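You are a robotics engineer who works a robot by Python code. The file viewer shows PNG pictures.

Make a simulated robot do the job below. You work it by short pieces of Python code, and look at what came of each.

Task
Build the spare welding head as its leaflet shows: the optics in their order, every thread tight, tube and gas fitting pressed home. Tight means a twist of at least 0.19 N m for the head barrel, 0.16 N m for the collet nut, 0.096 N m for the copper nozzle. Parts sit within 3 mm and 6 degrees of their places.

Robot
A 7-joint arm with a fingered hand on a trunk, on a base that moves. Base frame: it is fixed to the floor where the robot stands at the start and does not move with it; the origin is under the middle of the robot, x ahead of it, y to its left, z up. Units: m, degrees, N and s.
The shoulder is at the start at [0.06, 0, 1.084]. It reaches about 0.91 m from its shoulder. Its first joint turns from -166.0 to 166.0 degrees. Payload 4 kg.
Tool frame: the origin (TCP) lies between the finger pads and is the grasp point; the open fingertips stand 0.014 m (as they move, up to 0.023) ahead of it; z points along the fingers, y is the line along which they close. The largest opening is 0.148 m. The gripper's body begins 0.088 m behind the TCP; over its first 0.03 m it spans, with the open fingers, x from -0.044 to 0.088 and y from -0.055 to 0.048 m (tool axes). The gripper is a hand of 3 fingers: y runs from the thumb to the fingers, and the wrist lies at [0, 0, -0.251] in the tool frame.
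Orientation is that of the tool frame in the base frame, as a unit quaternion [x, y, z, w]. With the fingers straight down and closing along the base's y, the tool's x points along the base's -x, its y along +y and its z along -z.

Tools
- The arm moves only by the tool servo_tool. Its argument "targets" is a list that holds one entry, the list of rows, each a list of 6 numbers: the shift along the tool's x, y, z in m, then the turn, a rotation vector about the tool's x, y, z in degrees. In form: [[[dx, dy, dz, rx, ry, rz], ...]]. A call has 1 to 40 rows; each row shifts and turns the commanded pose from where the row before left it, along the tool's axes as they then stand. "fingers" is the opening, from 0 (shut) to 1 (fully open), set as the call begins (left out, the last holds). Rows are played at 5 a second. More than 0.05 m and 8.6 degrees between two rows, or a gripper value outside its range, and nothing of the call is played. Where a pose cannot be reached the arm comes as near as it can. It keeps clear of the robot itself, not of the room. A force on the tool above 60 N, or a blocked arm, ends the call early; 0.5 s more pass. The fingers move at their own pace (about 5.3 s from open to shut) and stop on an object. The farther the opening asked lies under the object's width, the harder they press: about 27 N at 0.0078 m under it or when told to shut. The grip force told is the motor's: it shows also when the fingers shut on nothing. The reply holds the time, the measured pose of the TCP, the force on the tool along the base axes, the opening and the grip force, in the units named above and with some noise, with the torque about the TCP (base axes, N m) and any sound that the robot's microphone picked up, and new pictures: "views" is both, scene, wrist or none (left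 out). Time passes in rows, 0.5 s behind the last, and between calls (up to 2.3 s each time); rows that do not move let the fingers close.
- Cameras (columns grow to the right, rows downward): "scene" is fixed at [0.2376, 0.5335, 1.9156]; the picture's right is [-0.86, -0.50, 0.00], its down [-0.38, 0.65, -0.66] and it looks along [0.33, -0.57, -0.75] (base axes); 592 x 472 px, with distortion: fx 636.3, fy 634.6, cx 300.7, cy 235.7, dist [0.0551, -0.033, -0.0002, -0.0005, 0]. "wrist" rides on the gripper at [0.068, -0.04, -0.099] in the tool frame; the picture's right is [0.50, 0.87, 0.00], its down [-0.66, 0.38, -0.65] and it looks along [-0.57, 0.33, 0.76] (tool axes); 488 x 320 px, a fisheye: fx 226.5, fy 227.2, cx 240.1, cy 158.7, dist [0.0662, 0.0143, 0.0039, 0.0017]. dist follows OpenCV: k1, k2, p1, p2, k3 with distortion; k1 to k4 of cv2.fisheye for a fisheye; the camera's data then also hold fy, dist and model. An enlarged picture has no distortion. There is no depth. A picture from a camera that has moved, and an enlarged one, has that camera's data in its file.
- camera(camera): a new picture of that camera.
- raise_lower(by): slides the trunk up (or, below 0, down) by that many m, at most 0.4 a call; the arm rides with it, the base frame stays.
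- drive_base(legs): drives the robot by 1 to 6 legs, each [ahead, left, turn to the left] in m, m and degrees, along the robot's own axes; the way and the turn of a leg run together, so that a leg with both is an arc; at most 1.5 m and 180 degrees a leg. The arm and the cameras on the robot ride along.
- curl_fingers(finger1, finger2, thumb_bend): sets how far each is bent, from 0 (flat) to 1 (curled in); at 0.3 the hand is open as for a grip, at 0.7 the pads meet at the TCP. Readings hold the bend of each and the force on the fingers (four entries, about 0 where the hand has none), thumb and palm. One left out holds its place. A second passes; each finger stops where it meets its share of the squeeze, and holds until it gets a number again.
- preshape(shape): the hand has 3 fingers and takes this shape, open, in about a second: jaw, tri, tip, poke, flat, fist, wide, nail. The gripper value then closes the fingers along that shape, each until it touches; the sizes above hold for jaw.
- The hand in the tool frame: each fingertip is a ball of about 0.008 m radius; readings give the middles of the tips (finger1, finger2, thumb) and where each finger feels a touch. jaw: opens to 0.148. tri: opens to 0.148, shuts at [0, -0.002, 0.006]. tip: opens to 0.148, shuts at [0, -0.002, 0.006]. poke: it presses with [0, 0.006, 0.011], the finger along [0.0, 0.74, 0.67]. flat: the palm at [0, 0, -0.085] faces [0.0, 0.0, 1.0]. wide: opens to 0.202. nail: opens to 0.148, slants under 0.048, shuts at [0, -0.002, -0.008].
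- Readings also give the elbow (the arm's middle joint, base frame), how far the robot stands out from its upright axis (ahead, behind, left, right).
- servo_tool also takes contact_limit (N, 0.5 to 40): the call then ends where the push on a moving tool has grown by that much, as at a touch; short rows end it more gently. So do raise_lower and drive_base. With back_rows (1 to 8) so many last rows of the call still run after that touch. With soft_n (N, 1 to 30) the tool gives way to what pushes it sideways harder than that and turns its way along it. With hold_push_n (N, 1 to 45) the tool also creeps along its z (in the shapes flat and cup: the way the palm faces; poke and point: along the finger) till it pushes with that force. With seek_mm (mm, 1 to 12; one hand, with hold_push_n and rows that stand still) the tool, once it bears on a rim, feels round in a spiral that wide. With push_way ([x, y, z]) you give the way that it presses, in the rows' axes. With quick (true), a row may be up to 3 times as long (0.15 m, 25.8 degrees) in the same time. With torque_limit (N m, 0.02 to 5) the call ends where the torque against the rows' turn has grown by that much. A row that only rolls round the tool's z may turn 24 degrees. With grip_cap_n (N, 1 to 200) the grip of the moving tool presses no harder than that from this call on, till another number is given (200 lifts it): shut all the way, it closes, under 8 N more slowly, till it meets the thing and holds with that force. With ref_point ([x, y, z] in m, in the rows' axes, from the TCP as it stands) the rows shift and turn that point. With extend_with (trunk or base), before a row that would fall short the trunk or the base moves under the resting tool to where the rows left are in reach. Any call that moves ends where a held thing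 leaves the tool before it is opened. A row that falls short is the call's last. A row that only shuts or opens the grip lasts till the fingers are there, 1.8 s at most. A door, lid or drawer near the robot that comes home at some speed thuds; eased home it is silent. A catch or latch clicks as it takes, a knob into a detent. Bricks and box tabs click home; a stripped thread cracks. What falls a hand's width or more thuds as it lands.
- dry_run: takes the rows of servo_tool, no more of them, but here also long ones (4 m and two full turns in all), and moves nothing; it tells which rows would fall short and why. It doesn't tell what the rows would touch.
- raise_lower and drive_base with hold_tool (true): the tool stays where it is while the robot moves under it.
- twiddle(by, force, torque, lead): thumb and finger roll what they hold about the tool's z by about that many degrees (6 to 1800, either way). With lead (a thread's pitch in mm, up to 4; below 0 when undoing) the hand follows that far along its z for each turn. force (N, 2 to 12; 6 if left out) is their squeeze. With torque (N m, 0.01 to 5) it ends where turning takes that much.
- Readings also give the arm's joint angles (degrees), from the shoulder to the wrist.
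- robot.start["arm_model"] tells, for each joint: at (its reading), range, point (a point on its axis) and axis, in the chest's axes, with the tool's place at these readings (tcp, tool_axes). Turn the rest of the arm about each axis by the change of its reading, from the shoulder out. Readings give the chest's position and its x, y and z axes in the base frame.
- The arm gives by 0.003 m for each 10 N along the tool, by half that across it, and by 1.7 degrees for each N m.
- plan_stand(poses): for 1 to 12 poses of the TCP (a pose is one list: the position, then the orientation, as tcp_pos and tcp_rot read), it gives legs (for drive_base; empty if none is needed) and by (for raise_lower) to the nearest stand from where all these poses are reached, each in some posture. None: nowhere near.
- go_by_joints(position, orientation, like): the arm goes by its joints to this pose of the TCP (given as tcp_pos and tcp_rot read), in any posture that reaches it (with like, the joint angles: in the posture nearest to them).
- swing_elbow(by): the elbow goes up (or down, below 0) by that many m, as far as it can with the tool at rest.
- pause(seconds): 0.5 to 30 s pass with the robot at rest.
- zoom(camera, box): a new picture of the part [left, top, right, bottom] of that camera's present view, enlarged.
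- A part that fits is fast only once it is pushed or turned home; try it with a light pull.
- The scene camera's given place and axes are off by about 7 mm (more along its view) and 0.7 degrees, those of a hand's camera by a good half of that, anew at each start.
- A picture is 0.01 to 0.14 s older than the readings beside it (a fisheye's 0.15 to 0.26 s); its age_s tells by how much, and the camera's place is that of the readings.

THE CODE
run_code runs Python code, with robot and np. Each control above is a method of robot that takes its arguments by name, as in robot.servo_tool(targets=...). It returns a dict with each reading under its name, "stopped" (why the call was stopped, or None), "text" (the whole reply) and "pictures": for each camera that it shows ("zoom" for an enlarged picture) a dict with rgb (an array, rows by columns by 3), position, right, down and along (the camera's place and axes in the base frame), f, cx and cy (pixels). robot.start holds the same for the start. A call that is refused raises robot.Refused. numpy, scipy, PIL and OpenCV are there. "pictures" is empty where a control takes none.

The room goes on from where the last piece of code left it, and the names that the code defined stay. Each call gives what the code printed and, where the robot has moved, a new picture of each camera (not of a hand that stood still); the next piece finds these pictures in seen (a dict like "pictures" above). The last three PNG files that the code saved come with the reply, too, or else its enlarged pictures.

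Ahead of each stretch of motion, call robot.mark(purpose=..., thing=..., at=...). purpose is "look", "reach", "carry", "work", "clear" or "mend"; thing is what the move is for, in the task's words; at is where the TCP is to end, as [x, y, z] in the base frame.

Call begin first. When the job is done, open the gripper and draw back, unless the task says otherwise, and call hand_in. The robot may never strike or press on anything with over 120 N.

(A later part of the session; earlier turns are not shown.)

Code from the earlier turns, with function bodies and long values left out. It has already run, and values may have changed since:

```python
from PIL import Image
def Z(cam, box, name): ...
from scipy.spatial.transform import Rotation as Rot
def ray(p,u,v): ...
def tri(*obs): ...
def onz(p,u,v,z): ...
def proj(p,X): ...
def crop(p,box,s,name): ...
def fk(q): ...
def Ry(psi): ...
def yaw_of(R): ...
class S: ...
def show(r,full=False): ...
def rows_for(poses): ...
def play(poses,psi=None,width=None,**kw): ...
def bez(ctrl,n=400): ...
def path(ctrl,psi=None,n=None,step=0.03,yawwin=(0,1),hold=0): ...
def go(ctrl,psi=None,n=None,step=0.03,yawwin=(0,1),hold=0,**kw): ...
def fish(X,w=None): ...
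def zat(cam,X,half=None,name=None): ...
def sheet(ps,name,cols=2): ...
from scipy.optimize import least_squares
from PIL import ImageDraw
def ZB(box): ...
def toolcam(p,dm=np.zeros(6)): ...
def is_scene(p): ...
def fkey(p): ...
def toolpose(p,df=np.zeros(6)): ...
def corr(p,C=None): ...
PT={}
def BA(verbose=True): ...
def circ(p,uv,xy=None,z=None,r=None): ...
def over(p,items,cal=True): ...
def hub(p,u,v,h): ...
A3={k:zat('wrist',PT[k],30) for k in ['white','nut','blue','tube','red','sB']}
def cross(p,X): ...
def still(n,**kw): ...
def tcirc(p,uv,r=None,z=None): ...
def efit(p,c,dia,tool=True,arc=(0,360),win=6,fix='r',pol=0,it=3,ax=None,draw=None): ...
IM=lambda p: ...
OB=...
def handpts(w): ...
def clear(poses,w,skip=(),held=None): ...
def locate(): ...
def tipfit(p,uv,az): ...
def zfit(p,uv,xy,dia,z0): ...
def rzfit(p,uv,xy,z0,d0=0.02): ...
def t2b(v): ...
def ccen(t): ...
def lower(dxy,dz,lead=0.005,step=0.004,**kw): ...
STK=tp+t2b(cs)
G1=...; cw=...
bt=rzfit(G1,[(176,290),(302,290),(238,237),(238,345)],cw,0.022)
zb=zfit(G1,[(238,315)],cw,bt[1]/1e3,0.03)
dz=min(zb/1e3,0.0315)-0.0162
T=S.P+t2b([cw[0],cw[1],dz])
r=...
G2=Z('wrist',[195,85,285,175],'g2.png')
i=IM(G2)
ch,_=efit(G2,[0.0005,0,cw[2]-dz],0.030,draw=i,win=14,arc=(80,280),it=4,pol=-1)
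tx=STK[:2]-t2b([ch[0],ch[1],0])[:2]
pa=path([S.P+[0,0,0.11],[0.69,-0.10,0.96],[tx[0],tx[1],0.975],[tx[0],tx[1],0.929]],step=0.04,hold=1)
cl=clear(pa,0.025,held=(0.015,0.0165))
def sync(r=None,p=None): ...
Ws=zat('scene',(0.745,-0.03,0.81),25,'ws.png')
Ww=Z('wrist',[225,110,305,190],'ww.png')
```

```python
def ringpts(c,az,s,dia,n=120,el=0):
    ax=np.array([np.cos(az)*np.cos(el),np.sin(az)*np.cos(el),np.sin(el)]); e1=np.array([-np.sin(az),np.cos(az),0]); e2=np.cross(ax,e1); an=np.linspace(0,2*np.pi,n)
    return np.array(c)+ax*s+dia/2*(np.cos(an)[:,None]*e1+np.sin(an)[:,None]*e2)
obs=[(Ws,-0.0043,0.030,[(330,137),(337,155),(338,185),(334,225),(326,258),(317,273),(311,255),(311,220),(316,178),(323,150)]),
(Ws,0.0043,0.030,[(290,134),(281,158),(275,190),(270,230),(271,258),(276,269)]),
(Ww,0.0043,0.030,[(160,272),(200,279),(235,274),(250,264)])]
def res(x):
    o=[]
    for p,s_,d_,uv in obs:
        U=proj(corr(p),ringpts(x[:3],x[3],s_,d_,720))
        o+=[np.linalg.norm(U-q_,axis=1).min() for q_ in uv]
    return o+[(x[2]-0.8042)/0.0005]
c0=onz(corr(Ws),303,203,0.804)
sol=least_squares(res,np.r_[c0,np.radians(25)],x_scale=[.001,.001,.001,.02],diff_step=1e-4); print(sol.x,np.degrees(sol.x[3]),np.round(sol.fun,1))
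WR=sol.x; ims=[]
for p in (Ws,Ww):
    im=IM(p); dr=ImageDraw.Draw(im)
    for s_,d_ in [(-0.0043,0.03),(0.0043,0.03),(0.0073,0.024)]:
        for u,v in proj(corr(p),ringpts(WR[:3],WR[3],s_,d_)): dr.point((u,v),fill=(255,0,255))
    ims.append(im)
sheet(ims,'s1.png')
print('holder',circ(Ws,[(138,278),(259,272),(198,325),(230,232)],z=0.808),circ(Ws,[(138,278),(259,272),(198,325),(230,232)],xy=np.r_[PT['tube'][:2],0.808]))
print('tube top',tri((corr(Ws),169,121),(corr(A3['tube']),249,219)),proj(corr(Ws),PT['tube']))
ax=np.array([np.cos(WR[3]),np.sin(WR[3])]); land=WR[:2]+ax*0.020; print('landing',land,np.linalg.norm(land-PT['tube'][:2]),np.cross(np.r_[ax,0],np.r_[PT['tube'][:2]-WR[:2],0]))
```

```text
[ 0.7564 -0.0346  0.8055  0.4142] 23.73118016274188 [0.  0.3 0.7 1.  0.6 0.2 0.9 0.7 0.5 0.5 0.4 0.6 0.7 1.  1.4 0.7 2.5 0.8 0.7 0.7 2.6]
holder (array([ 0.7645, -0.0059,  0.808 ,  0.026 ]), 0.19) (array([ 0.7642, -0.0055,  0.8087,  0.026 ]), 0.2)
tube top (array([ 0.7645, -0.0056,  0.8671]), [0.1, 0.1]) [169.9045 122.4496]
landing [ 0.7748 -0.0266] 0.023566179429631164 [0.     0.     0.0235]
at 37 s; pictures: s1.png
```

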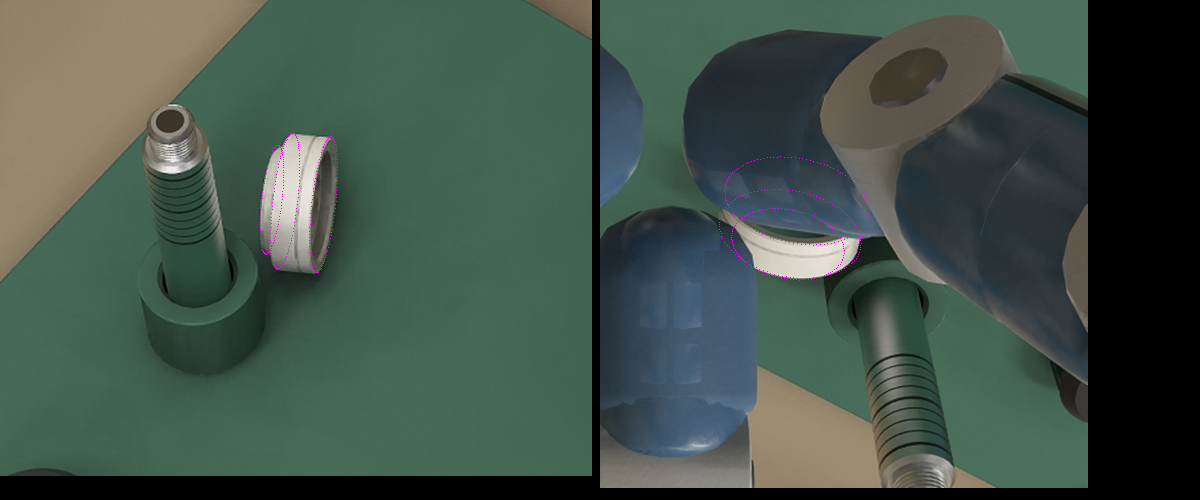

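```python
OB['tube']=(0.7642,-0.0055,[(0.013,0.809),(0.0075,0.868)])
pa=path([[0.73,-0.075,0.915],[0.7624,-0.0465,0.89],[0.7624,-0.0460,0.842]],psi=16,n=7,hold=1)
cl=clear(pa,0.032); print(len(pa),cl)
if min(cl.values())>3:
    robot.mark(purpose='mend',thing='white ring that slipped and stands on edge',at=[0.7624,-0.0456,0.8105])
    r=play(pa,psi=16,width=0.032)
    Ws=zat('scene',(0.745,-0.04,0.825),32,'ws.png'); Ww=Z('wrist',[195,65,305,175],'ww.png'); print(toolpose(Ww)[0])
```

```text
8 {'tube': np.float64(8.4)}
t 38.5 stop None 
 pos [ 0.7611 -0.0455  0.8406] cmd [ 0.7624 -0.046   0.842 ] fk [ 0.6134 -0.0429 -0.2421] chest [ 0.1489 -0.0006  1.0838] trunk 0.071 
 yaw 16.1 (cmd 16.0) z [-0.0045  0.0034 -1.    ] F [0.2, -0.7, -0.2] T [-0.01, 0.0, 0.03] w 0.0338 g 0.0 
 ff [0.0, 0.1, 0.0, 0.0, 0.1, 0.0] tips [[0.0205, 0.0116, 0.0052], [-0.0211, 0.0122, 0.0056], [0.0003, -0.0233, 0.0062]] q [4.0, 50.6, -0.8, 78.8, 1.0, 50.9, -111.5]
 extra {"joints allow a turn about the tool's z of": [320.0, -90.0]}
ww.png (488, 488, 3) {'position': array([ 0.7084, -0.103 ,  0.9404]), 'right': array([-0.7217,  0.6922,  0.0045]), 'down': array([0.527 , 0.5451, 0.652 ]), 'along': array([ 0.4489,  0.4728, -0.7582]), 'f': 941.9, 'cx': 198.3, 'cy': 417.6, 'age_s': 0.191}
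[ 0.7625 -0.0459  0.841 ]
at 38 s; pictures: scene, wrist, ws.png, ww.png
```

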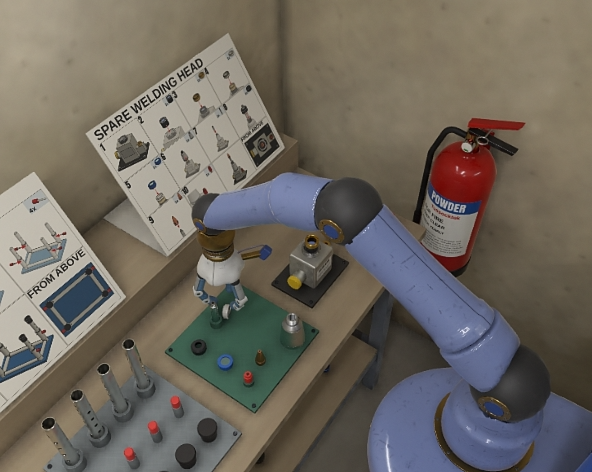

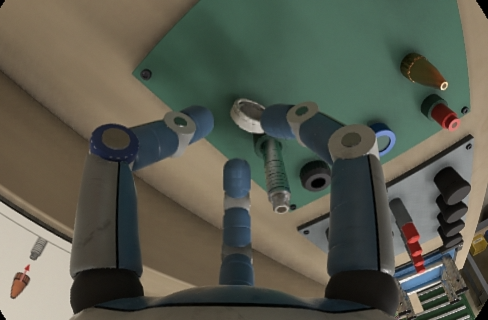

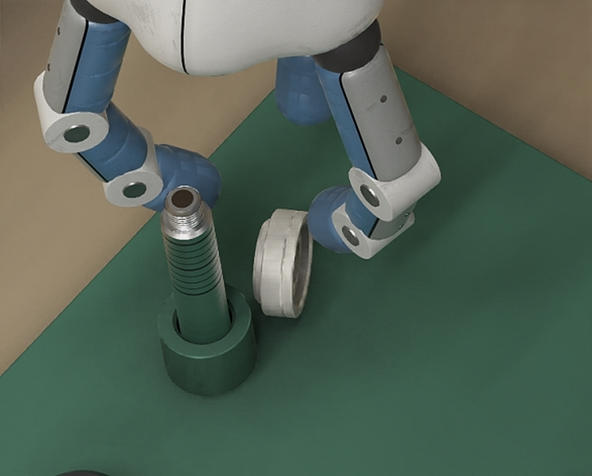

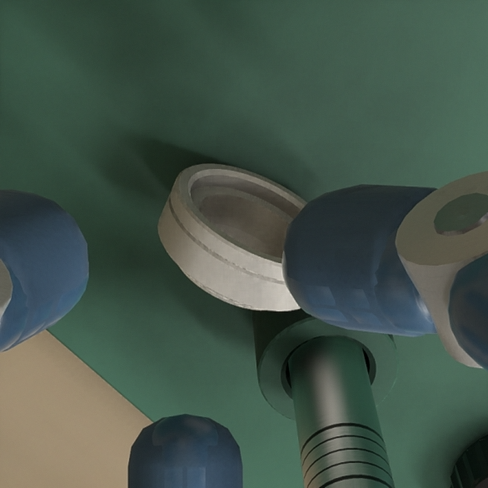

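```python
def ringfit(obs,x0,zprior=0.8042,tilt=False,name='s1.png'):
    def res(x):
        o=[]
        for p,s_,d_,uv in obs:
            U=proj(corr(p),ringpts(x[:3],x[3],s_,d_,1440,x[4]))
            o+=[np.linalg.norm(U-q_,axis=1).min() for q_ in uv]
        return o+[(x[2]-zprior)/0.001,x[4]/(1 if tilt else 0.001)]
    sol=least_squares(res,x0,x_scale=[.001,.001,.001,.02,.02],diff_step=1e-4); x=sol.x; print(x[:3],np.degrees(x[3:]),np.round(sol.fun,1))
    ims=[]; done=[]
    for p,*_ in obs:
        if any(p is d_ for d_ in done): continue
        done.append(p); im=IM(p); dr=ImageDraw.Draw(im)
        for s_,d_ in [(-0.0043,0.03),(0.0043,0.03),(0.0073,0.024)]:
            for u,v in proj(corr(p),ringpts(x[:3],x[3],s_,d_,120,x[4])): dr.point((u,v),fill=(255,0,255))
        ims.append(im)
    sheet(ims,name); return x
WR=ringfit([(Ww,-0.0043,0.030,[(173,190),(180,172),(205,163),(240,168),(275,183),(300,198),(180,213),(205,241),(245,266),(280,279)]),
(Ww,0.0043,0.030,[(158,228),(165,249),(185,274),(215,295),(250,308),(290,311)]),
(Ws,0.0043,0.030,[(276,210),(269,230),(263,260),(260,290),(263,312)]),(Ws,-0.0043,0.030,[(313,255),(309,285),(302,311),(296,317),(292,300),(294,262),(300,230)])],np.r_[WR[:4],0.01])
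ax=np.array([np.cos(WR[3]),np.sin(WR[3]),0]); ip=np.array([-ax[1],ax[0],0]); G=WR[:3]-0.0125*ip+0.0012*ax; print(G, G-toolpose(Ww)[0])
A6={k:zat('wrist',PT[k],25) for k in ['sC','tube','nut','nozzle','red','sA']}
sheet([cross(A6[k],PT[k]) for k in A6],'s2.png',3)
```

```text
[ 0.7573 -0.0353  0.8036] [25.1502 -0.1323] [ 0.3  1.6  3.9  3.8  2.4  2.   3.1  5.8  7.7  9.3  1.9  4.3  2.8  1.8  2.4  3.1  0.9  1.4  0.1  1.8  1.4  1.6  0.7  0.2  0.1  0.4  0.5  1.6 -0.6 -2.3]
[ 0.7637 -0.0461  0.8036] [ 0.0012 -0.0002 -0.0373]
243.5 228.1
202.6 172.0
206.6 200.7
166.5 239.8
172.9 235.4
231.4 239.7
at 38 s; pictures: s1.png, s2.png
```

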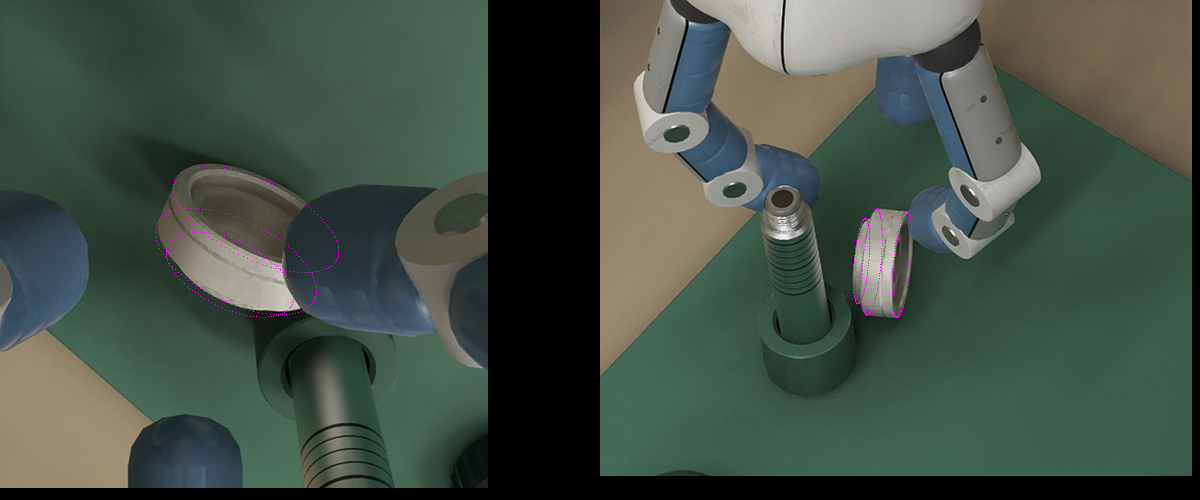

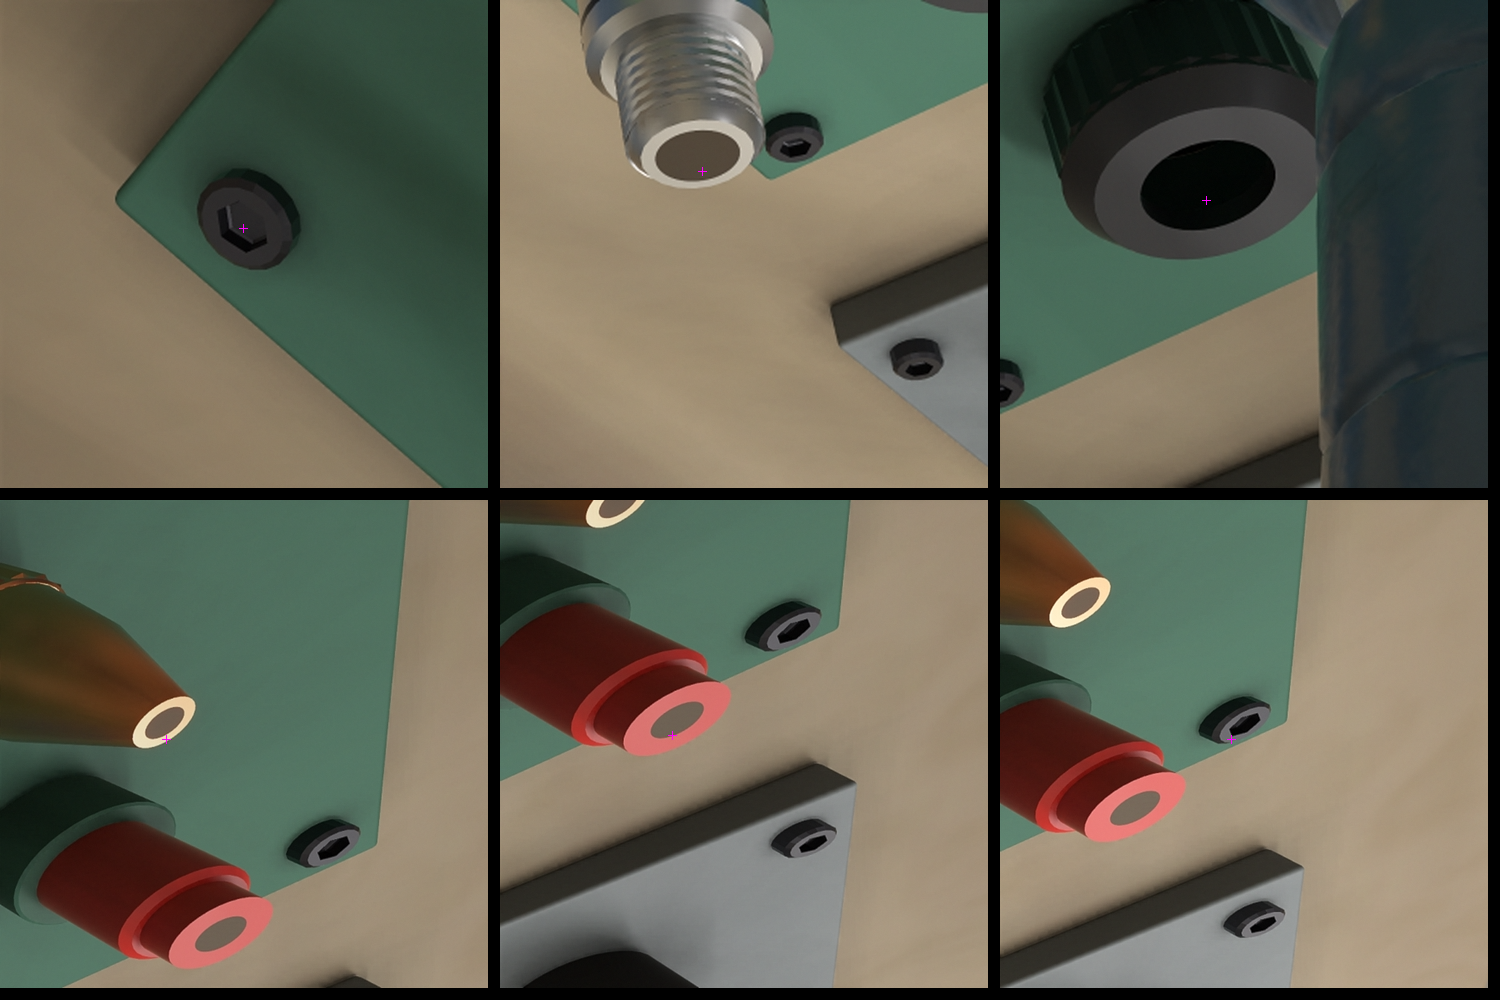

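```python
T=S.P+[0.0008,0,-0.030]
pa=path([[T[0],T[1],S.P[2]-0.006],T],n=6); print(clear(pa,0.034))
r=play(pa)
print(r['finger forces'])
if max(r['finger forces'])<0.5:
    r=still(2,width=0,grip_cap_n=4)
Ws=zat('scene',(0.745,-0.04,0.815),30,'ws.png'); Ww=Z('wrist',[195,80,305,190],'ww.png'); print(toolpose(Ww)[0])
```

```text
{'tube': np.float64(4.6)}
t 40.0 stop None 
 pos [ 0.7632 -0.0464  0.8105] cmd [ 0.7632 -0.046   0.812 ] fk [ 0.6147 -0.043  -0.2723] chest [ 0.1488 -0.0006  1.0838] trunk 0.071 
 yaw 16.1 (cmd 16.0) z [-0.0045  0.0034 -1.    ] F [-0.2, 0.4, 0.4] T [-0.02, -0.02, 0.01] w 0.0338 g 0.1 
 ff [0.0, 0.0, 0.1, 0.1, 0.0, 0.0] tips [[0.0205, 0.0116, 0.0052], [-0.0211, 0.0122, 0.0056], [0.0003, -0.0233, 0.0062]] q [4.2, 53.9, -0.5, 78.4, 0.8, 47.9, -111.4]
 extra {"joints allow a turn about the tool's z of": [320.0, -90.0]}
[0.0, 0.0, 0.1, 0.1, 0.0, 0.0]
t 41.8 stop None 
 pos [ 0.7633 -0.0465  0.8106] cmd [ 0.7632 -0.046   0.812 ] fk [ 0.6139 -0.0439 -0.2728] chest [ 0.1488 -0.0006  1.0838] trunk 0.071 
 yaw 16.1 (cmd 16.0) z [-0.0045  0.0034 -1.    ] F [0.4, -0.8, 0.2] T [-0.02, -0.01, 0.01] w 0.0064 g 3.8 
 ff [3.0, 2.9, 0.0, 0.0, 3.3, 0.0] tips [[0.0085, 0.0058, 0.0046], [-0.0089, 0.0052, 0.0055], [-0.0001, -0.011, 0.0055]] q [4.2, 53.9, -0.6, 78.5, 0.8, 47.9, -111.4]
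 extra {'mean force': [0.16, 0.05, -0.07], 'touch': [[0.0055, 0.0003, 0.0045], [-0.0042, 0.0033, 0.0053], [0.001, -0.0051, 0.0056]], "joints allow a turn about the tool's z of": [320.0, -90.0]}
ww.png (488, 488, 3) {'position': array([ 0.7095, -0.1039,  0.9124]), 'right': array([-0.7209,  0.693 ,  0.0045]), 'down': array([0.5266, 0.5435, 0.6537]), 'along': array([ 0.4505,  0.4736, -0.7568]), 'f': 955.6, 'cx': 198.6, 'cy': 351.1, 'age_s': 0.166}
[ 0.7638 -0.0467  0.8131]
at 42 s; pictures: scene, wrist, ws.png, ww.png
```

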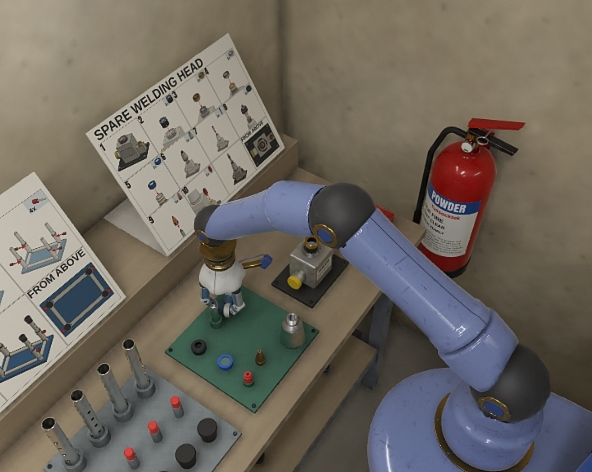

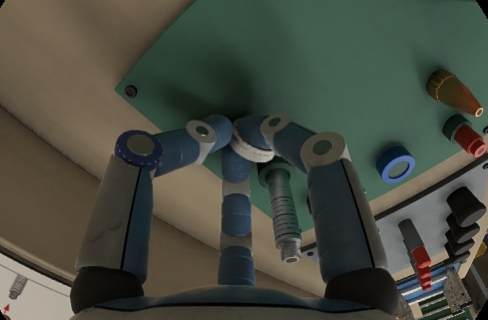

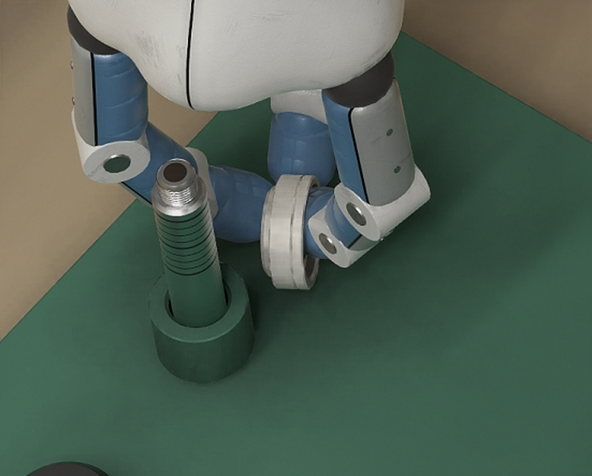

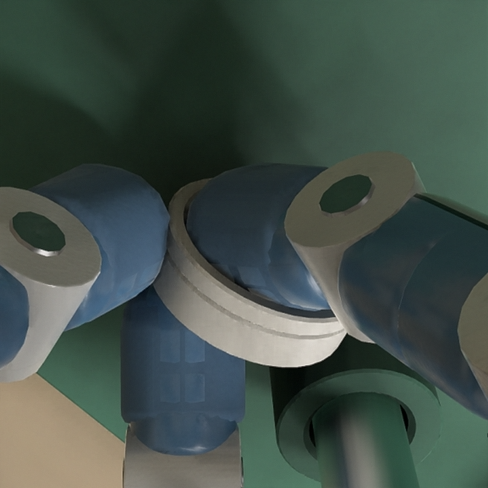

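```python
P0=S.P.copy(); T=P0+[-0.028,-0.032,0]
robot.mark(purpose='mend',thing='white ring that slipped and stands on edge',at=[float(x) for x in T])
pa=path([P0+[0,-0.004,0.008],T+[0.002,0.002,0.008],T],n=7); print(clear(pa,0.007))
r=play(pa)
Ws=zat('scene',(0.72,-0.07,0.815),30,'ws.png'); Ww=Z('wrist',[205,95,295,185],'ww.png'); print(toolpose(Ww)[0])
```

```text
{'tube': np.float64(6.9)}
t 43.7 stop None 
 pos [ 0.7354 -0.0778  0.8104] cmd [ 0.7352 -0.078   0.812 ] fk [ 0.5862 -0.0756 -0.2713] chest [ 0.1488 -0.0006  1.0838] trunk 0.071 
 yaw 16.1 (cmd 16.0) z [-0.0045  0.0034 -1.    ] F [0.1, 1.5, -0.3] T [-0.04, -0.03, 0.01] w 0.0064 g 4.0 
 ff [2.8, 2.8, 0.1, 0.0, 3.4, 0.0] tips [[0.0085, 0.0058, 0.0046], [-0.0093, 0.0047, 0.0061], [0.0, -0.0112, 0.0063]] q [8.1, 50.3, -0.2, 85.8, 0.4, 44.2, -114.8]
 extra {'touch': [[0.0047, -0.0004, 0.0054], [-0.0041, 0.0022, 0.0047], [0.0006, -0.0048, 0.0037]], "joints allow a turn about the tool's z of": [330.0, -90.0]}
ww.png (488, 488, 3) {'position': array([ 0.6807, -0.1366,  0.9127]), 'right': array([-0.7208,  0.6932,  0.0039]), 'down': array([0.5271, 0.5445, 0.6524]), 'along': array([ 0.4502,  0.4723, -0.7578]), 'f': 1187.7, 'cx': 189.0, 'cy': 346.6, 'age_s': 0.176}
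[ 0.735  -0.0796  0.8133]
at 44 s; pictures: scene, wrist, ws.png, ww.png
```

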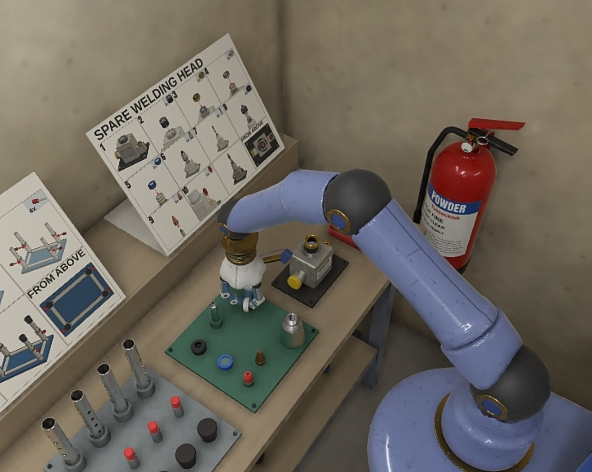

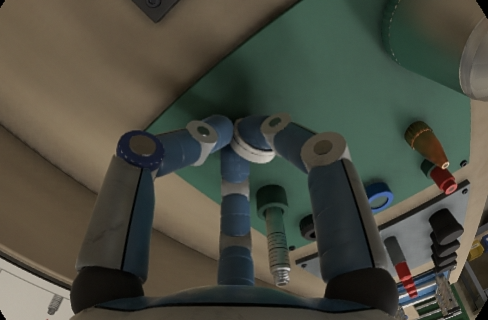

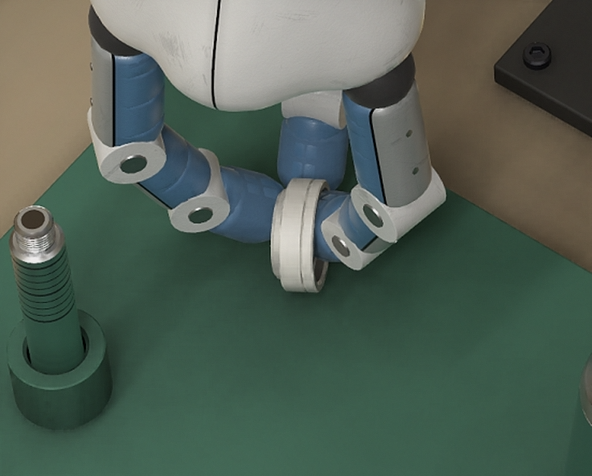

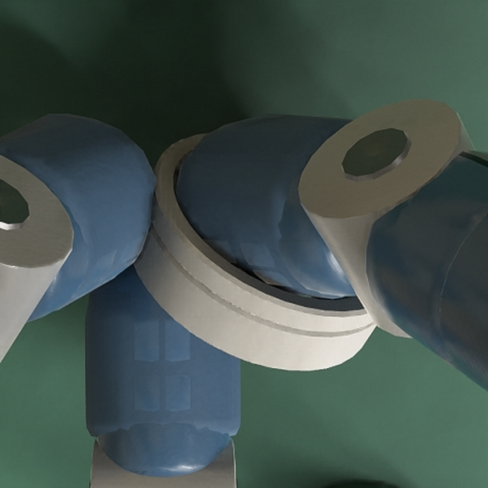

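```python
WR=ringfit([(Ww,-0.0043,0.030,[(154,180),(162,152),(185,137),(163,222),(200,271),(250,303),(300,320),(345,323),(370,316)]),
(Ww,0.0038,0.030,[(140,275),(175,315),(220,348),(270,367),(310,371),(345,361)]),
(Ws,0.0038,0.030,[(292,180),(284,200),(280,235),(280,270),(285,290)]),(Ws,-0.0043,0.030,[(324,182),(317,205),(313,240),(314,275),(320,292),(327,275)])],np.r_[WR[:3]+[-0.028,-0.032,0],0.5,0.01],tilt=True)
```

```text
[ 0.7287 -0.0698  0.8068] [26.3825 -6.273 ] [ 1.   4.1  1.8  0.8  2.3  1.6  1.6  2.2  1.4  0.2  4.   2.6  0.8  1.4  2.2  2.1  1.9  0.6  1.9  3.2  1.7  5.7  3.5  1.   1.4  2.2  2.6 -0.1]
at 44 s; pictures: s1.png
```

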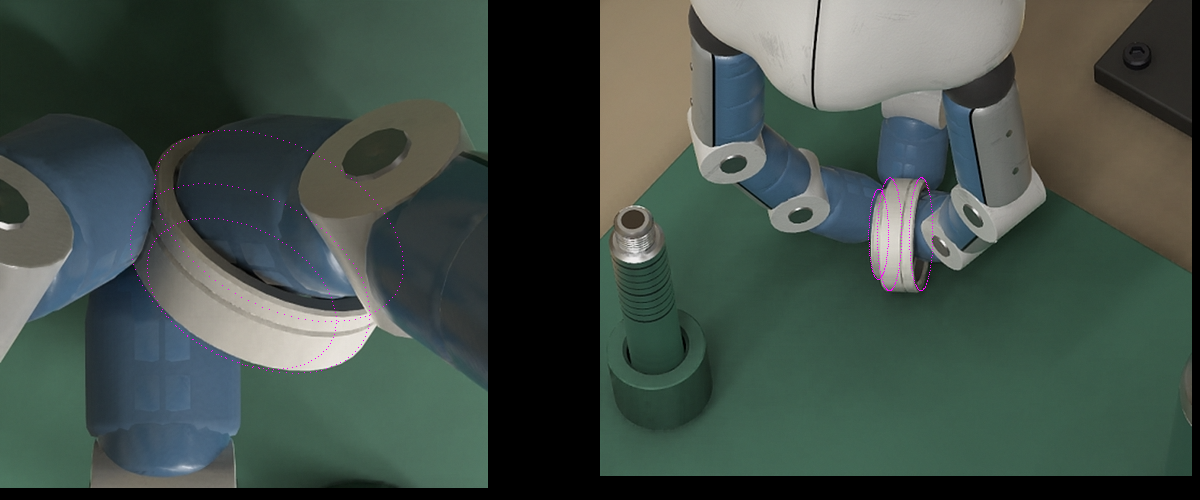

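```python
T=S.P+[0,0,-0.001]
r=play([(T,S.R)]*5,width=0.046)
Ws=zat('scene',(0.72,-0.07,0.815),30,'ws.png'); Ww=Z('wrist',[195,85,305,195],'ww.png'); print(toolpose(Ww)[0])
```

```text
t 45.1 stop None 
 pos [ 0.7348 -0.0773  0.8104] cmd [ 0.7352 -0.078   0.811 ] fk [ 0.5873 -0.0758 -0.2727] chest [ 0.1488 -0.0006  1.0838] trunk 0.071 
 yaw 16.1 (cmd 16.0) z [-0.0045  0.0034 -1.    ] F [-0.2, 0.0, -0.4] T [-0.02, -0.04, 0.01] w 0.047 g 0.1 
 ff [0.0, 0.1, 0.0, 0.1, 0.0, 0.0] tips [[0.0259, 0.0152, 0.0045], [-0.0272, 0.0156, 0.0055], [-0.0003, -0.0295, 0.0059]] q [8.1, 50.5, -0.2, 85.7, 0.4, 43.9, -114.8]
 extra {'mean force': [-0.05, 0.12, -0.33], "joints allow a turn about the tool's z of": [330.0, -90.0]}
ww.png (488, 488, 3) {'position': array([ 0.6814, -0.1355,  0.9092]), 'right': array([-0.7215,  0.6925,  0.0045]), 'down': array([0.5266, 0.5443, 0.653 ]), 'along': array([ 0.4497,  0.4734, -0.7574]), 'f': 959.6, 'cx': 198.4, 'cy': 328.6, 'age_s': 0.188}
[ 0.7356 -0.0783  0.8099]
at 45 s; pictures: scene, wrist, ws.png, ww.png
```

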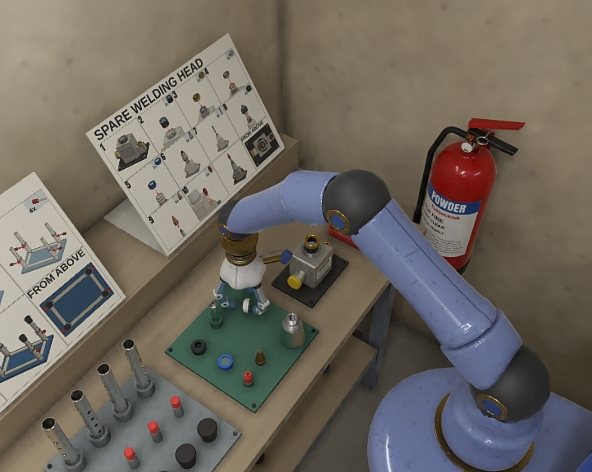

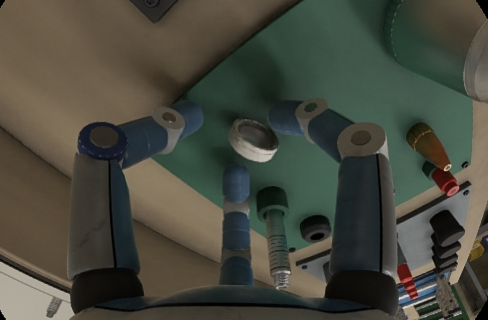

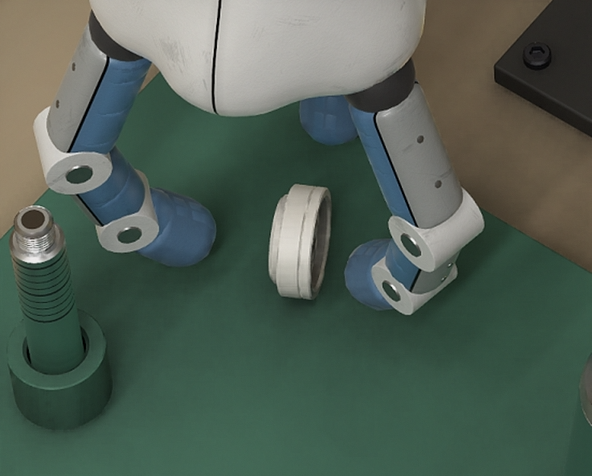

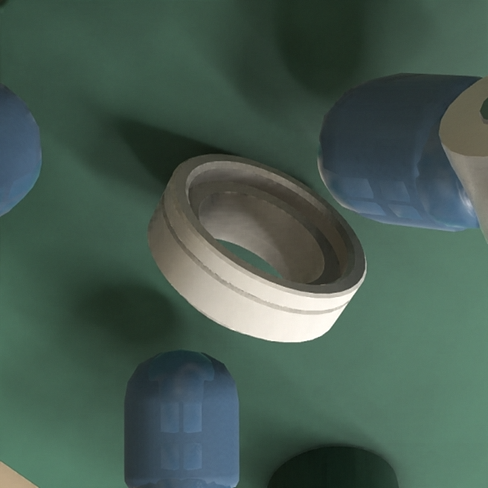

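```python
tp,Rt=toolpose(Ww)
WR=ringfit([(Ww,-0.0040,0.030,[(166,190),(178,165),(210,153),(260,162),(310,189),(350,226),(367,265),(357,289),(320,298),(270,287),(220,260),(180,221)]),
(Ww,0.0038,0.030,[(148,235),(160,267),(195,306),(240,331),(290,342),(325,333)])],np.r_[0.7287,-0.068,0.804,0.45,0.0001])
ax=np.array([np.cos(WR[3]),np.sin(WR[3]),0]); ip=np.array([-ax[1],ax[0],0])
tip=tp+Rt@np.array(r['fingertips'][0]); cont=WR[:3]+[0,0,0.0135]-ax*(0.0043+0.007)
d=cont-tip; print('to contact',d,d@ax,d@ip)
P0=S.P.copy(); P1=P0+d-0.003*ax
pa=path([P0+d-0.009*ax,P1],n=4)+[(P1+ax*s_,S.R) for s_ in np.arange(0.0025,0.0151,0.0025)]; pa=[(p_,S.R) for p_,_ in pa]
cl=clear(pa,0.046); print(cl)
if min(cl.values())>4 and 0.005<d@ax<0.02:
    r=play(pa)
    Ws=zat('scene',(0.735,-0.06,0.815),30,'ws.png'); Ww=Z('wrist',[195,75,305,185],'ww.png'); print(toolpose(Ww)[0])
```

```text
[ 0.7287 -0.0702  0.8047] [23.3593 -0.0167] [ 2.   0.4  1.5  1.4  0.2  0.4  0.4  0.3  0.4  0.4  0.2  0.4  1.2  1.3  1.   1.1  1.2  0.2  0.5 -0.3]
to contact [ 0.0118 -0.0038  0.0127] 0.00934305820865902 -0.008144892734887317
{'tube': np.float64(12.7)}
t 47.4 stop None 
 pos [ 0.7571 -0.0768  0.8217] cmd [ 0.758  -0.077   0.8237] fk [ 0.6097 -0.075  -0.2605] chest [ 0.1489 -0.0006  1.0838] trunk 0.071 
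 yaw 16.1 (cmd 16.0) z [-0.0045  0.0034 -1.    ] F [-0.2, -0.7, 0.6] T [-0.03, -0.03, 0.0] w 0.0471 g 0.0 
 ff [0.0, 0.1, 0.1, 0.1, 0.1, 0.0] tips [[0.0271, 0.0155, 0.0052], [-0.027, 0.0164, 0.006], [0.0006, -0.0304, 0.006]] q [7.8, 52.4, 0.0, 79.0, 0.1, 48.8, -114.2]
 extra {"joints allow a turn about the tool's z of": [320.0, -90.0]}
ww.png (488, 488, 3) {'position': array([ 0.7027, -0.1338,  0.9223]), 'right': array([-0.7212,  0.6927,  0.005 ]), 'down': array([0.5272, 0.5443, 0.6525]), 'along': array([ 0.4493,  0.4733, -0.7578]), 'f': 951.7, 'cx': 198.3, 'cy': 373.4, 'age_s': 0.169}
[ 0.7569 -0.0767  0.8229]
at 48 s; pictures: scene, wrist, s1.png, ws.png, ww.png
```

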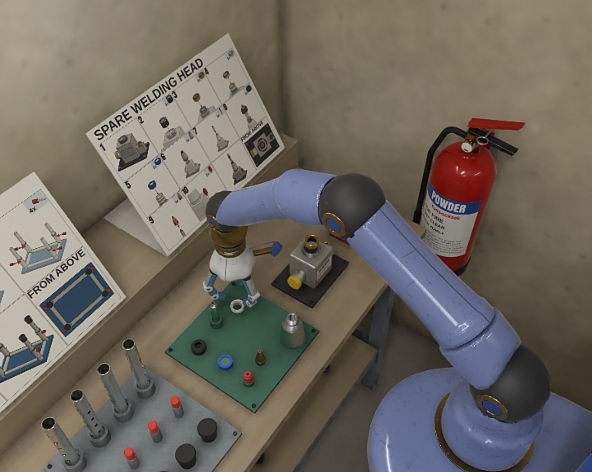

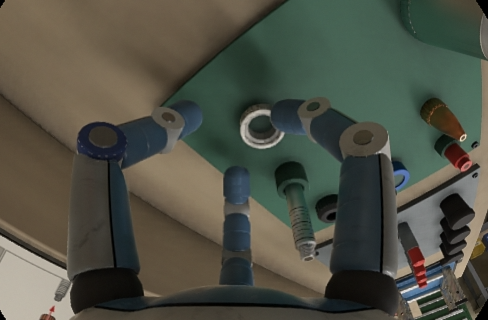

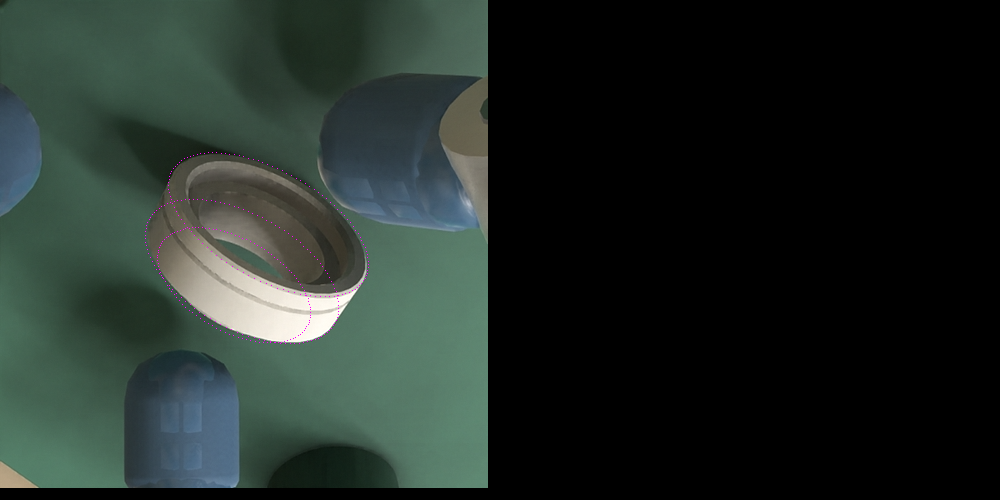

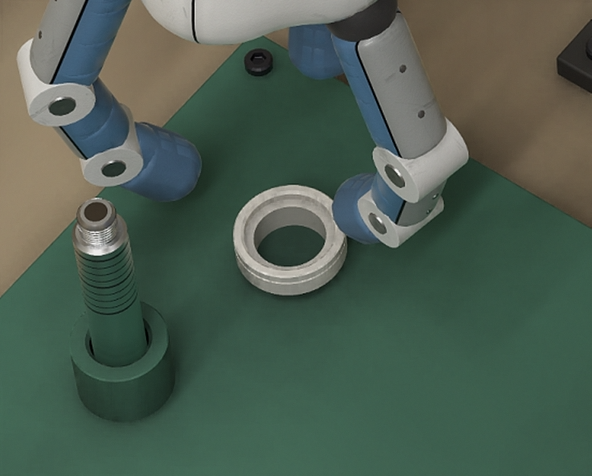

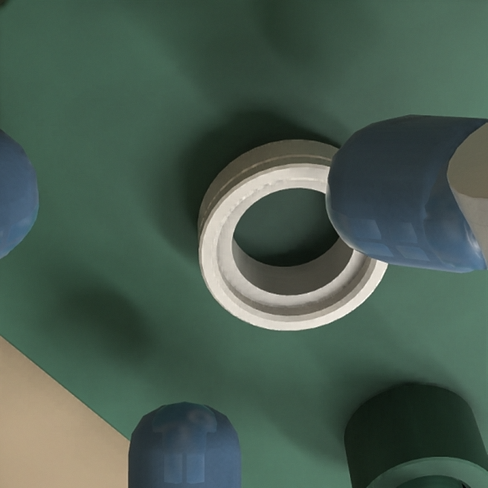

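```python
c0,_=tcirc(Ww,[(200,250),(290,331),(387,265),(225,308),(355,305)],r=0.015)
cw,_=efit(Ww,c0[:3],0.030,win=5,arc=(85,260),it=4,pol=-1); tp,Rt=toolpose(Ww); print(tp+Rt@cw, onz(corr(Ws),290,231,0.8005))
d=Rt@cw; T=S.P+[d[0],d[1],d[2]-0.0113+0.018]
pa=path([[T[0],T[1],S.P[2]],[T[0],T[1],S.P[2]-0.004],T],psi=8,n=6)
Rfix=Rot.from_rotvec([-0.003,-0.004,0]).as_matrix()   # true axis leans 0.3 deg: take it out
S.R=Rfix.T@S.R; print(S.R[:,2])
cl=clear(pa,0.044); print(cl,T)
if min(cl.values())>4:
    robot.mark(purpose='reach',thing='white ring (third optic)',at=[float(x) for x in T])
    r=play(pa,psi=8,width=0.042)
    G1=Z('wrist',[195,85,285,175],'g1.png'); i=IM(G1); cw,_=efit(G1,[0,0,0.0067],0.030,draw=i,win=16,arc=(80,280),it=4,pol=-1); i.save('g1.png')
```

```text
fit c(mm) [ 2.92 18.69 22.4 ] dia 30.00 med 0.04
[ 0.7488 -0.0595  0.8006] [ 0.7487 -0.0612  0.8005]
[-0.004  0.003 -1.   ]
{'tube': np.float64(10.6)} [ 0.7499 -0.0598  0.8081]
t 49.0 stop None 
 pos [ 0.7484 -0.06    0.8081] cmd [ 0.7499 -0.0598  0.8081] fk [ 0.6013 -0.0577 -0.2764] chest [0.1484 0.0007 1.0845] trunk 0.071 
 yaw 8.3 (cmd 8.0) z [ 0.0023 -0.0038 -1.    ] F [0.6, 0.5, -0.1] T [-0.01, -0.03, -0.01] w 0.0411 g 0.0 
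 ff [0.1, 0.1, 0.0, 0.0, 0.0, 0.0] tips [[0.0248, 0.0135, 0.0056], [-0.0259, 0.0135, 0.0058], [0.0001, -0.029, 0.0058]] q [3.8, 52.4, -3.4, 82.6, 3.6, 44.9, -106.9]
 extra {"joints allow a turn about the tool's z of": [310.0, -100.0]}
g1.png (488, 488, 3) {'position': array([ 0.6874, -0.1086,  0.9082]), 'right': array([-0.6176,  0.7865, -0.0053]), 'down': array([0.592 , 0.4693, 0.6552]), 'along': array([ 0.5178,  0.4015, -0.7555]), 'f': 1181.6, 'cx': 244.4, 'cy': 400.3, 'age_s': 0.174}
  fit c(mm) [ 1.22 -1.41  7.25] dia 30.00 med 0.03
at 49 s; pictures: scene, wrist, g1.png
```

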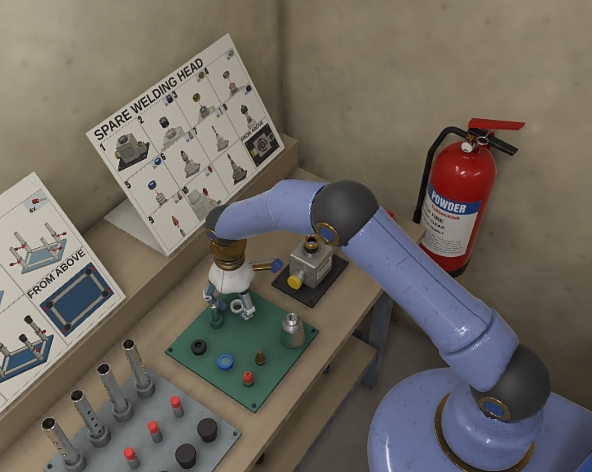

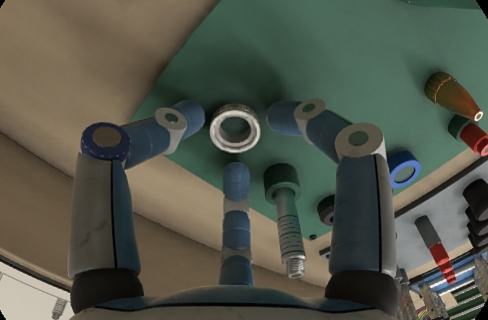

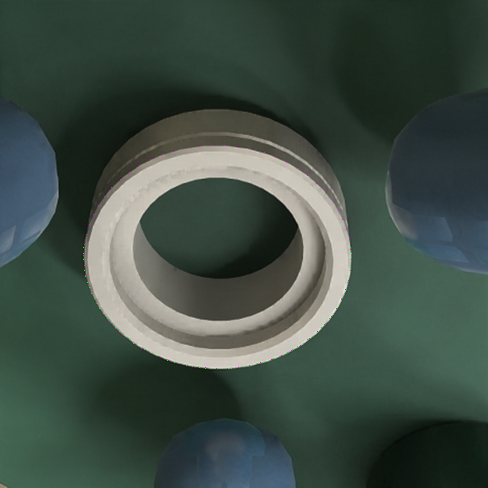

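```python
T=S.P+t2b([0.0011,-0.0009,0.0025]); 
r=play([(T,S.R),(T+t2b([0,0,0.0018]),S.R)])
G1=ZB([195,85,285,175]); cw,_=efit(G1,[0,0,0.004],0.030,win=16,arc=(80,280),it=4,pol=-1)
r=still(6,width=0,grip_cap_n=5,hold_push_n=4); print(ccen(r['fingertips']))
G2=Z('wrist',[195,85,285,175],'g2.png'); i=IM(G2); ch,_=efit(G2,cw,0.030,draw=i,win=12,arc=[(95,160),(200,265)],it=4,pol=-1)
cb,_=efit(G2,ch+[0,0,0.0026],0.0195,draw=i,win=5,it=4,pol=1); i.save('g2.png')
Ws=zat('scene',(0.74,-0.063,0.815),25,'ws.png')
```

```text
t 49.7 stop None 
 pos [ 0.7484 -0.0611  0.8025] cmd [ 0.7489 -0.0609  0.8038] fk [ 0.6001 -0.0577 -0.2806] chest [0.1482 0.0007 1.0845] trunk 0.071 
 yaw 8.1 (cmd 8.0) z [ 0.0041 -0.0017 -1.    ] F [0.2, 0.1, 1.0] T [0.0, 0.0, 0.0] w 0.0411 g 0.1 
 ff [0.2, 0.4, 0.0, 0.1, 0.0, 0.0] tips [[0.0248, 0.0135, 0.0056], [-0.0259, 0.0135, 0.0058], [0.0001, -0.029, 0.0058]] q [3.9, 52.7, -3.3, 82.9, 3.6, 44.3, -107.0]
 extra {'touch': [[0.0243, 0.0131, 0.0154], [-0.0221, 0.0182, 0.0144], None], "joints allow a turn about the tool's z of": [310.0, -100.0]}
  fit c(mm) [ 0.65 -0.71  3.11] dia 30.00 med 0.03
t 52.2 stop None 
 pos [ 0.7481 -0.061   0.8017] cmd [ 0.7489 -0.0609  0.8038] fk [ 0.6007 -0.0582 -0.2821] chest [0.148  0.0007 1.0845] trunk 0.071 
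 yaw 8.1 (cmd 8.0) z [ 0.0041 -0.0017 -1.    ] F [-0.1, 0.4, 6.0] T [0.01, -0.02, -0.02] w 0.0272 g 4.9 
 ff [5.4, 7.2, 0.1, 0.1, 6.9, 0.0] tips [[0.0181, 0.0115, 0.005], [-0.0177, 0.0107, 0.0045], [-0.0002, -0.0192, 0.0061]] q [3.9, 52.9, -3.3, 82.8, 3.5, 44.1, -106.9]
 extra {'mean force': [0.0, -0.03, 3.67], 'touch': [[0.0137, 0.0094, 0.0069], [-0.0147, 0.0085, 0.0088], [0.0012, -0.0172, 0.0097]], "joints allow a turn about the tool's z of": [310.0, -100.0]}
[ 0.42  1.23 20.44]
g2.png (488, 488, 3) {'position': array([ 0.6856, -0.1097,  0.9012]), 'right': array([-0.619 ,  0.7853, -0.0081]), 'down': array([0.5899, 0.4717, 0.6553]), 'along': array([ 0.5185,  0.4008, -0.7553]), 'f': 1181.6, 'cx': 244.4, 'cy': 400.3, 'age_s': 0.162}
  fit c(mm) [-2.84  0.56  8.07] dia 30.00 med 0.16
  fit c(mm) [-4.28  2.15 13.77] dia 19.50 med 0.27
at 52 s; pictures: scene, wrist, g2.png, ws.png
```

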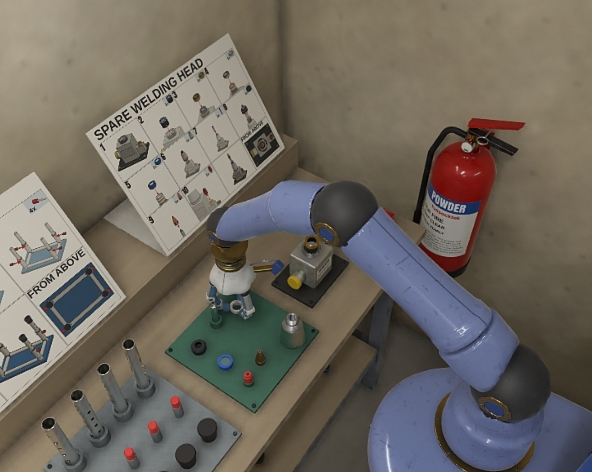

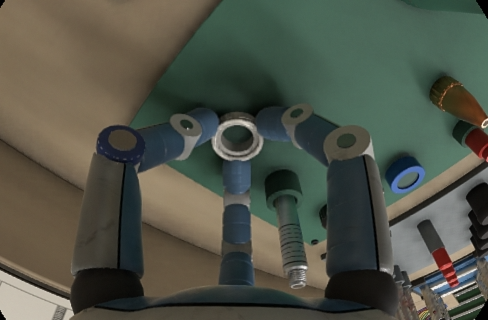

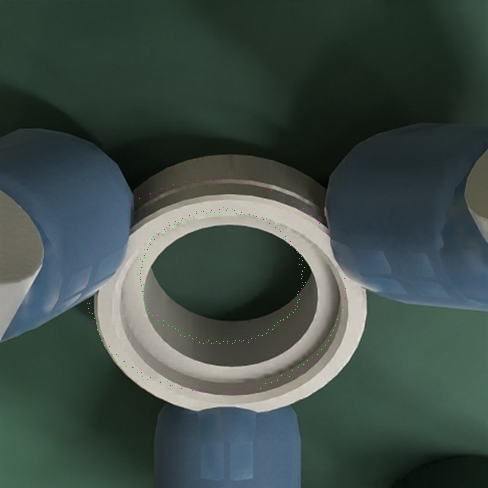

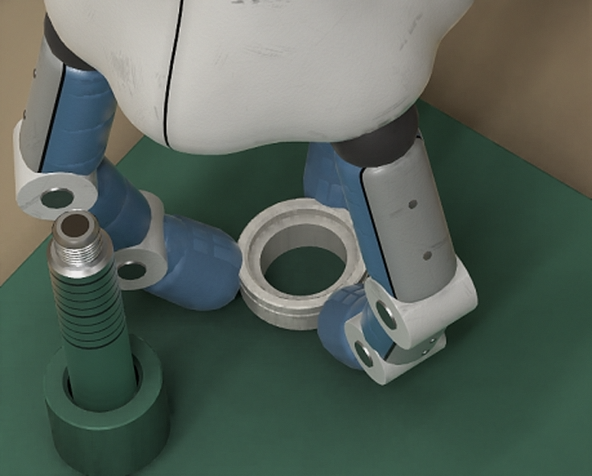

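```python
c0,_=tcirc(G2,[(94,303),(367,300),(231,194),(150,392),(320,386)],r=0.015); ch,_=efit(G2,c0[:3],0.030,win=4,arc=[(95,155),(205,265)],pol=-1)
sync()
robot.mark(purpose='carry',thing='white ring (third optic)',at=[0.662,-0.2255,0.912])
r=play([(S.P+[0,0,z_],S.R) for z_ in (0.003,0.007,0.011)])
G3=Z('wrist',[195,85,285,175],'g3.png'); i=IM(G3); ch2,_=efit(G3,ch,0.030,draw=i,win=6,arc=[(95,155),(205,265)],it=4,pol=-1)
sheet([G2,i],'g3.png')
```

```text
fit c(mm) [-0.05  1.03  1.43] dia 30.00 med 0.00
sync [ 0.7485 -0.0612  0.8019] 8.21 [ 0.005  -0.0037 -1.    ]
t 53.3 stop None 
 pos [ 0.7475 -0.061   0.8129] cmd [ 0.7485 -0.0612  0.8129] fk [ 0.6002 -0.0581 -0.2711] chest [0.1484 0.0007 1.0845] trunk 0.07 
 yaw 8.4 (cmd 8.2) z [ 0.0041 -0.0017 -1.    ] F [0.4, -0.1, -0.4] T [0.01, 0.0, 0.05] w 0.0272 g 5.4 
 ff [4.2, 4.6, 0.1, 0.0, 4.3, 0.0] tips [[0.0181, 0.0115, 0.005], [-0.0177, 0.0107, 0.0045], [-0.0002, -0.0192, 0.0061]] q [4.0, 51.6, -3.2, 83.1, 3.4, 45.1, -106.9]
 extra {'touch': [[0.0136, 0.0092, 0.0052], [-0.0129, 0.0074, 0.0054], [0.0016, -0.0135, 0.0073]], "joints allow a turn about the tool's z of": [310.0, -100.0]}
g3.png (488, 488, 3) {'position': array([ 0.6864, -0.1101,  0.9114]), 'right': array([-0.619 ,  0.7854, -0.0046]), 'down': array([0.5921, 0.4705, 0.6543]), 'along': array([ 0.516 ,  0.4022, -0.7563]), 'f': 1181.6, 'cx': 244.4, 'cy': 400.3, 'age_s': 0.175}
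  fit c(mm) [0.03 1.   1.37] dia 30.00 med 0.03
at 53 s; pictures: scene, wrist, g3.png
```

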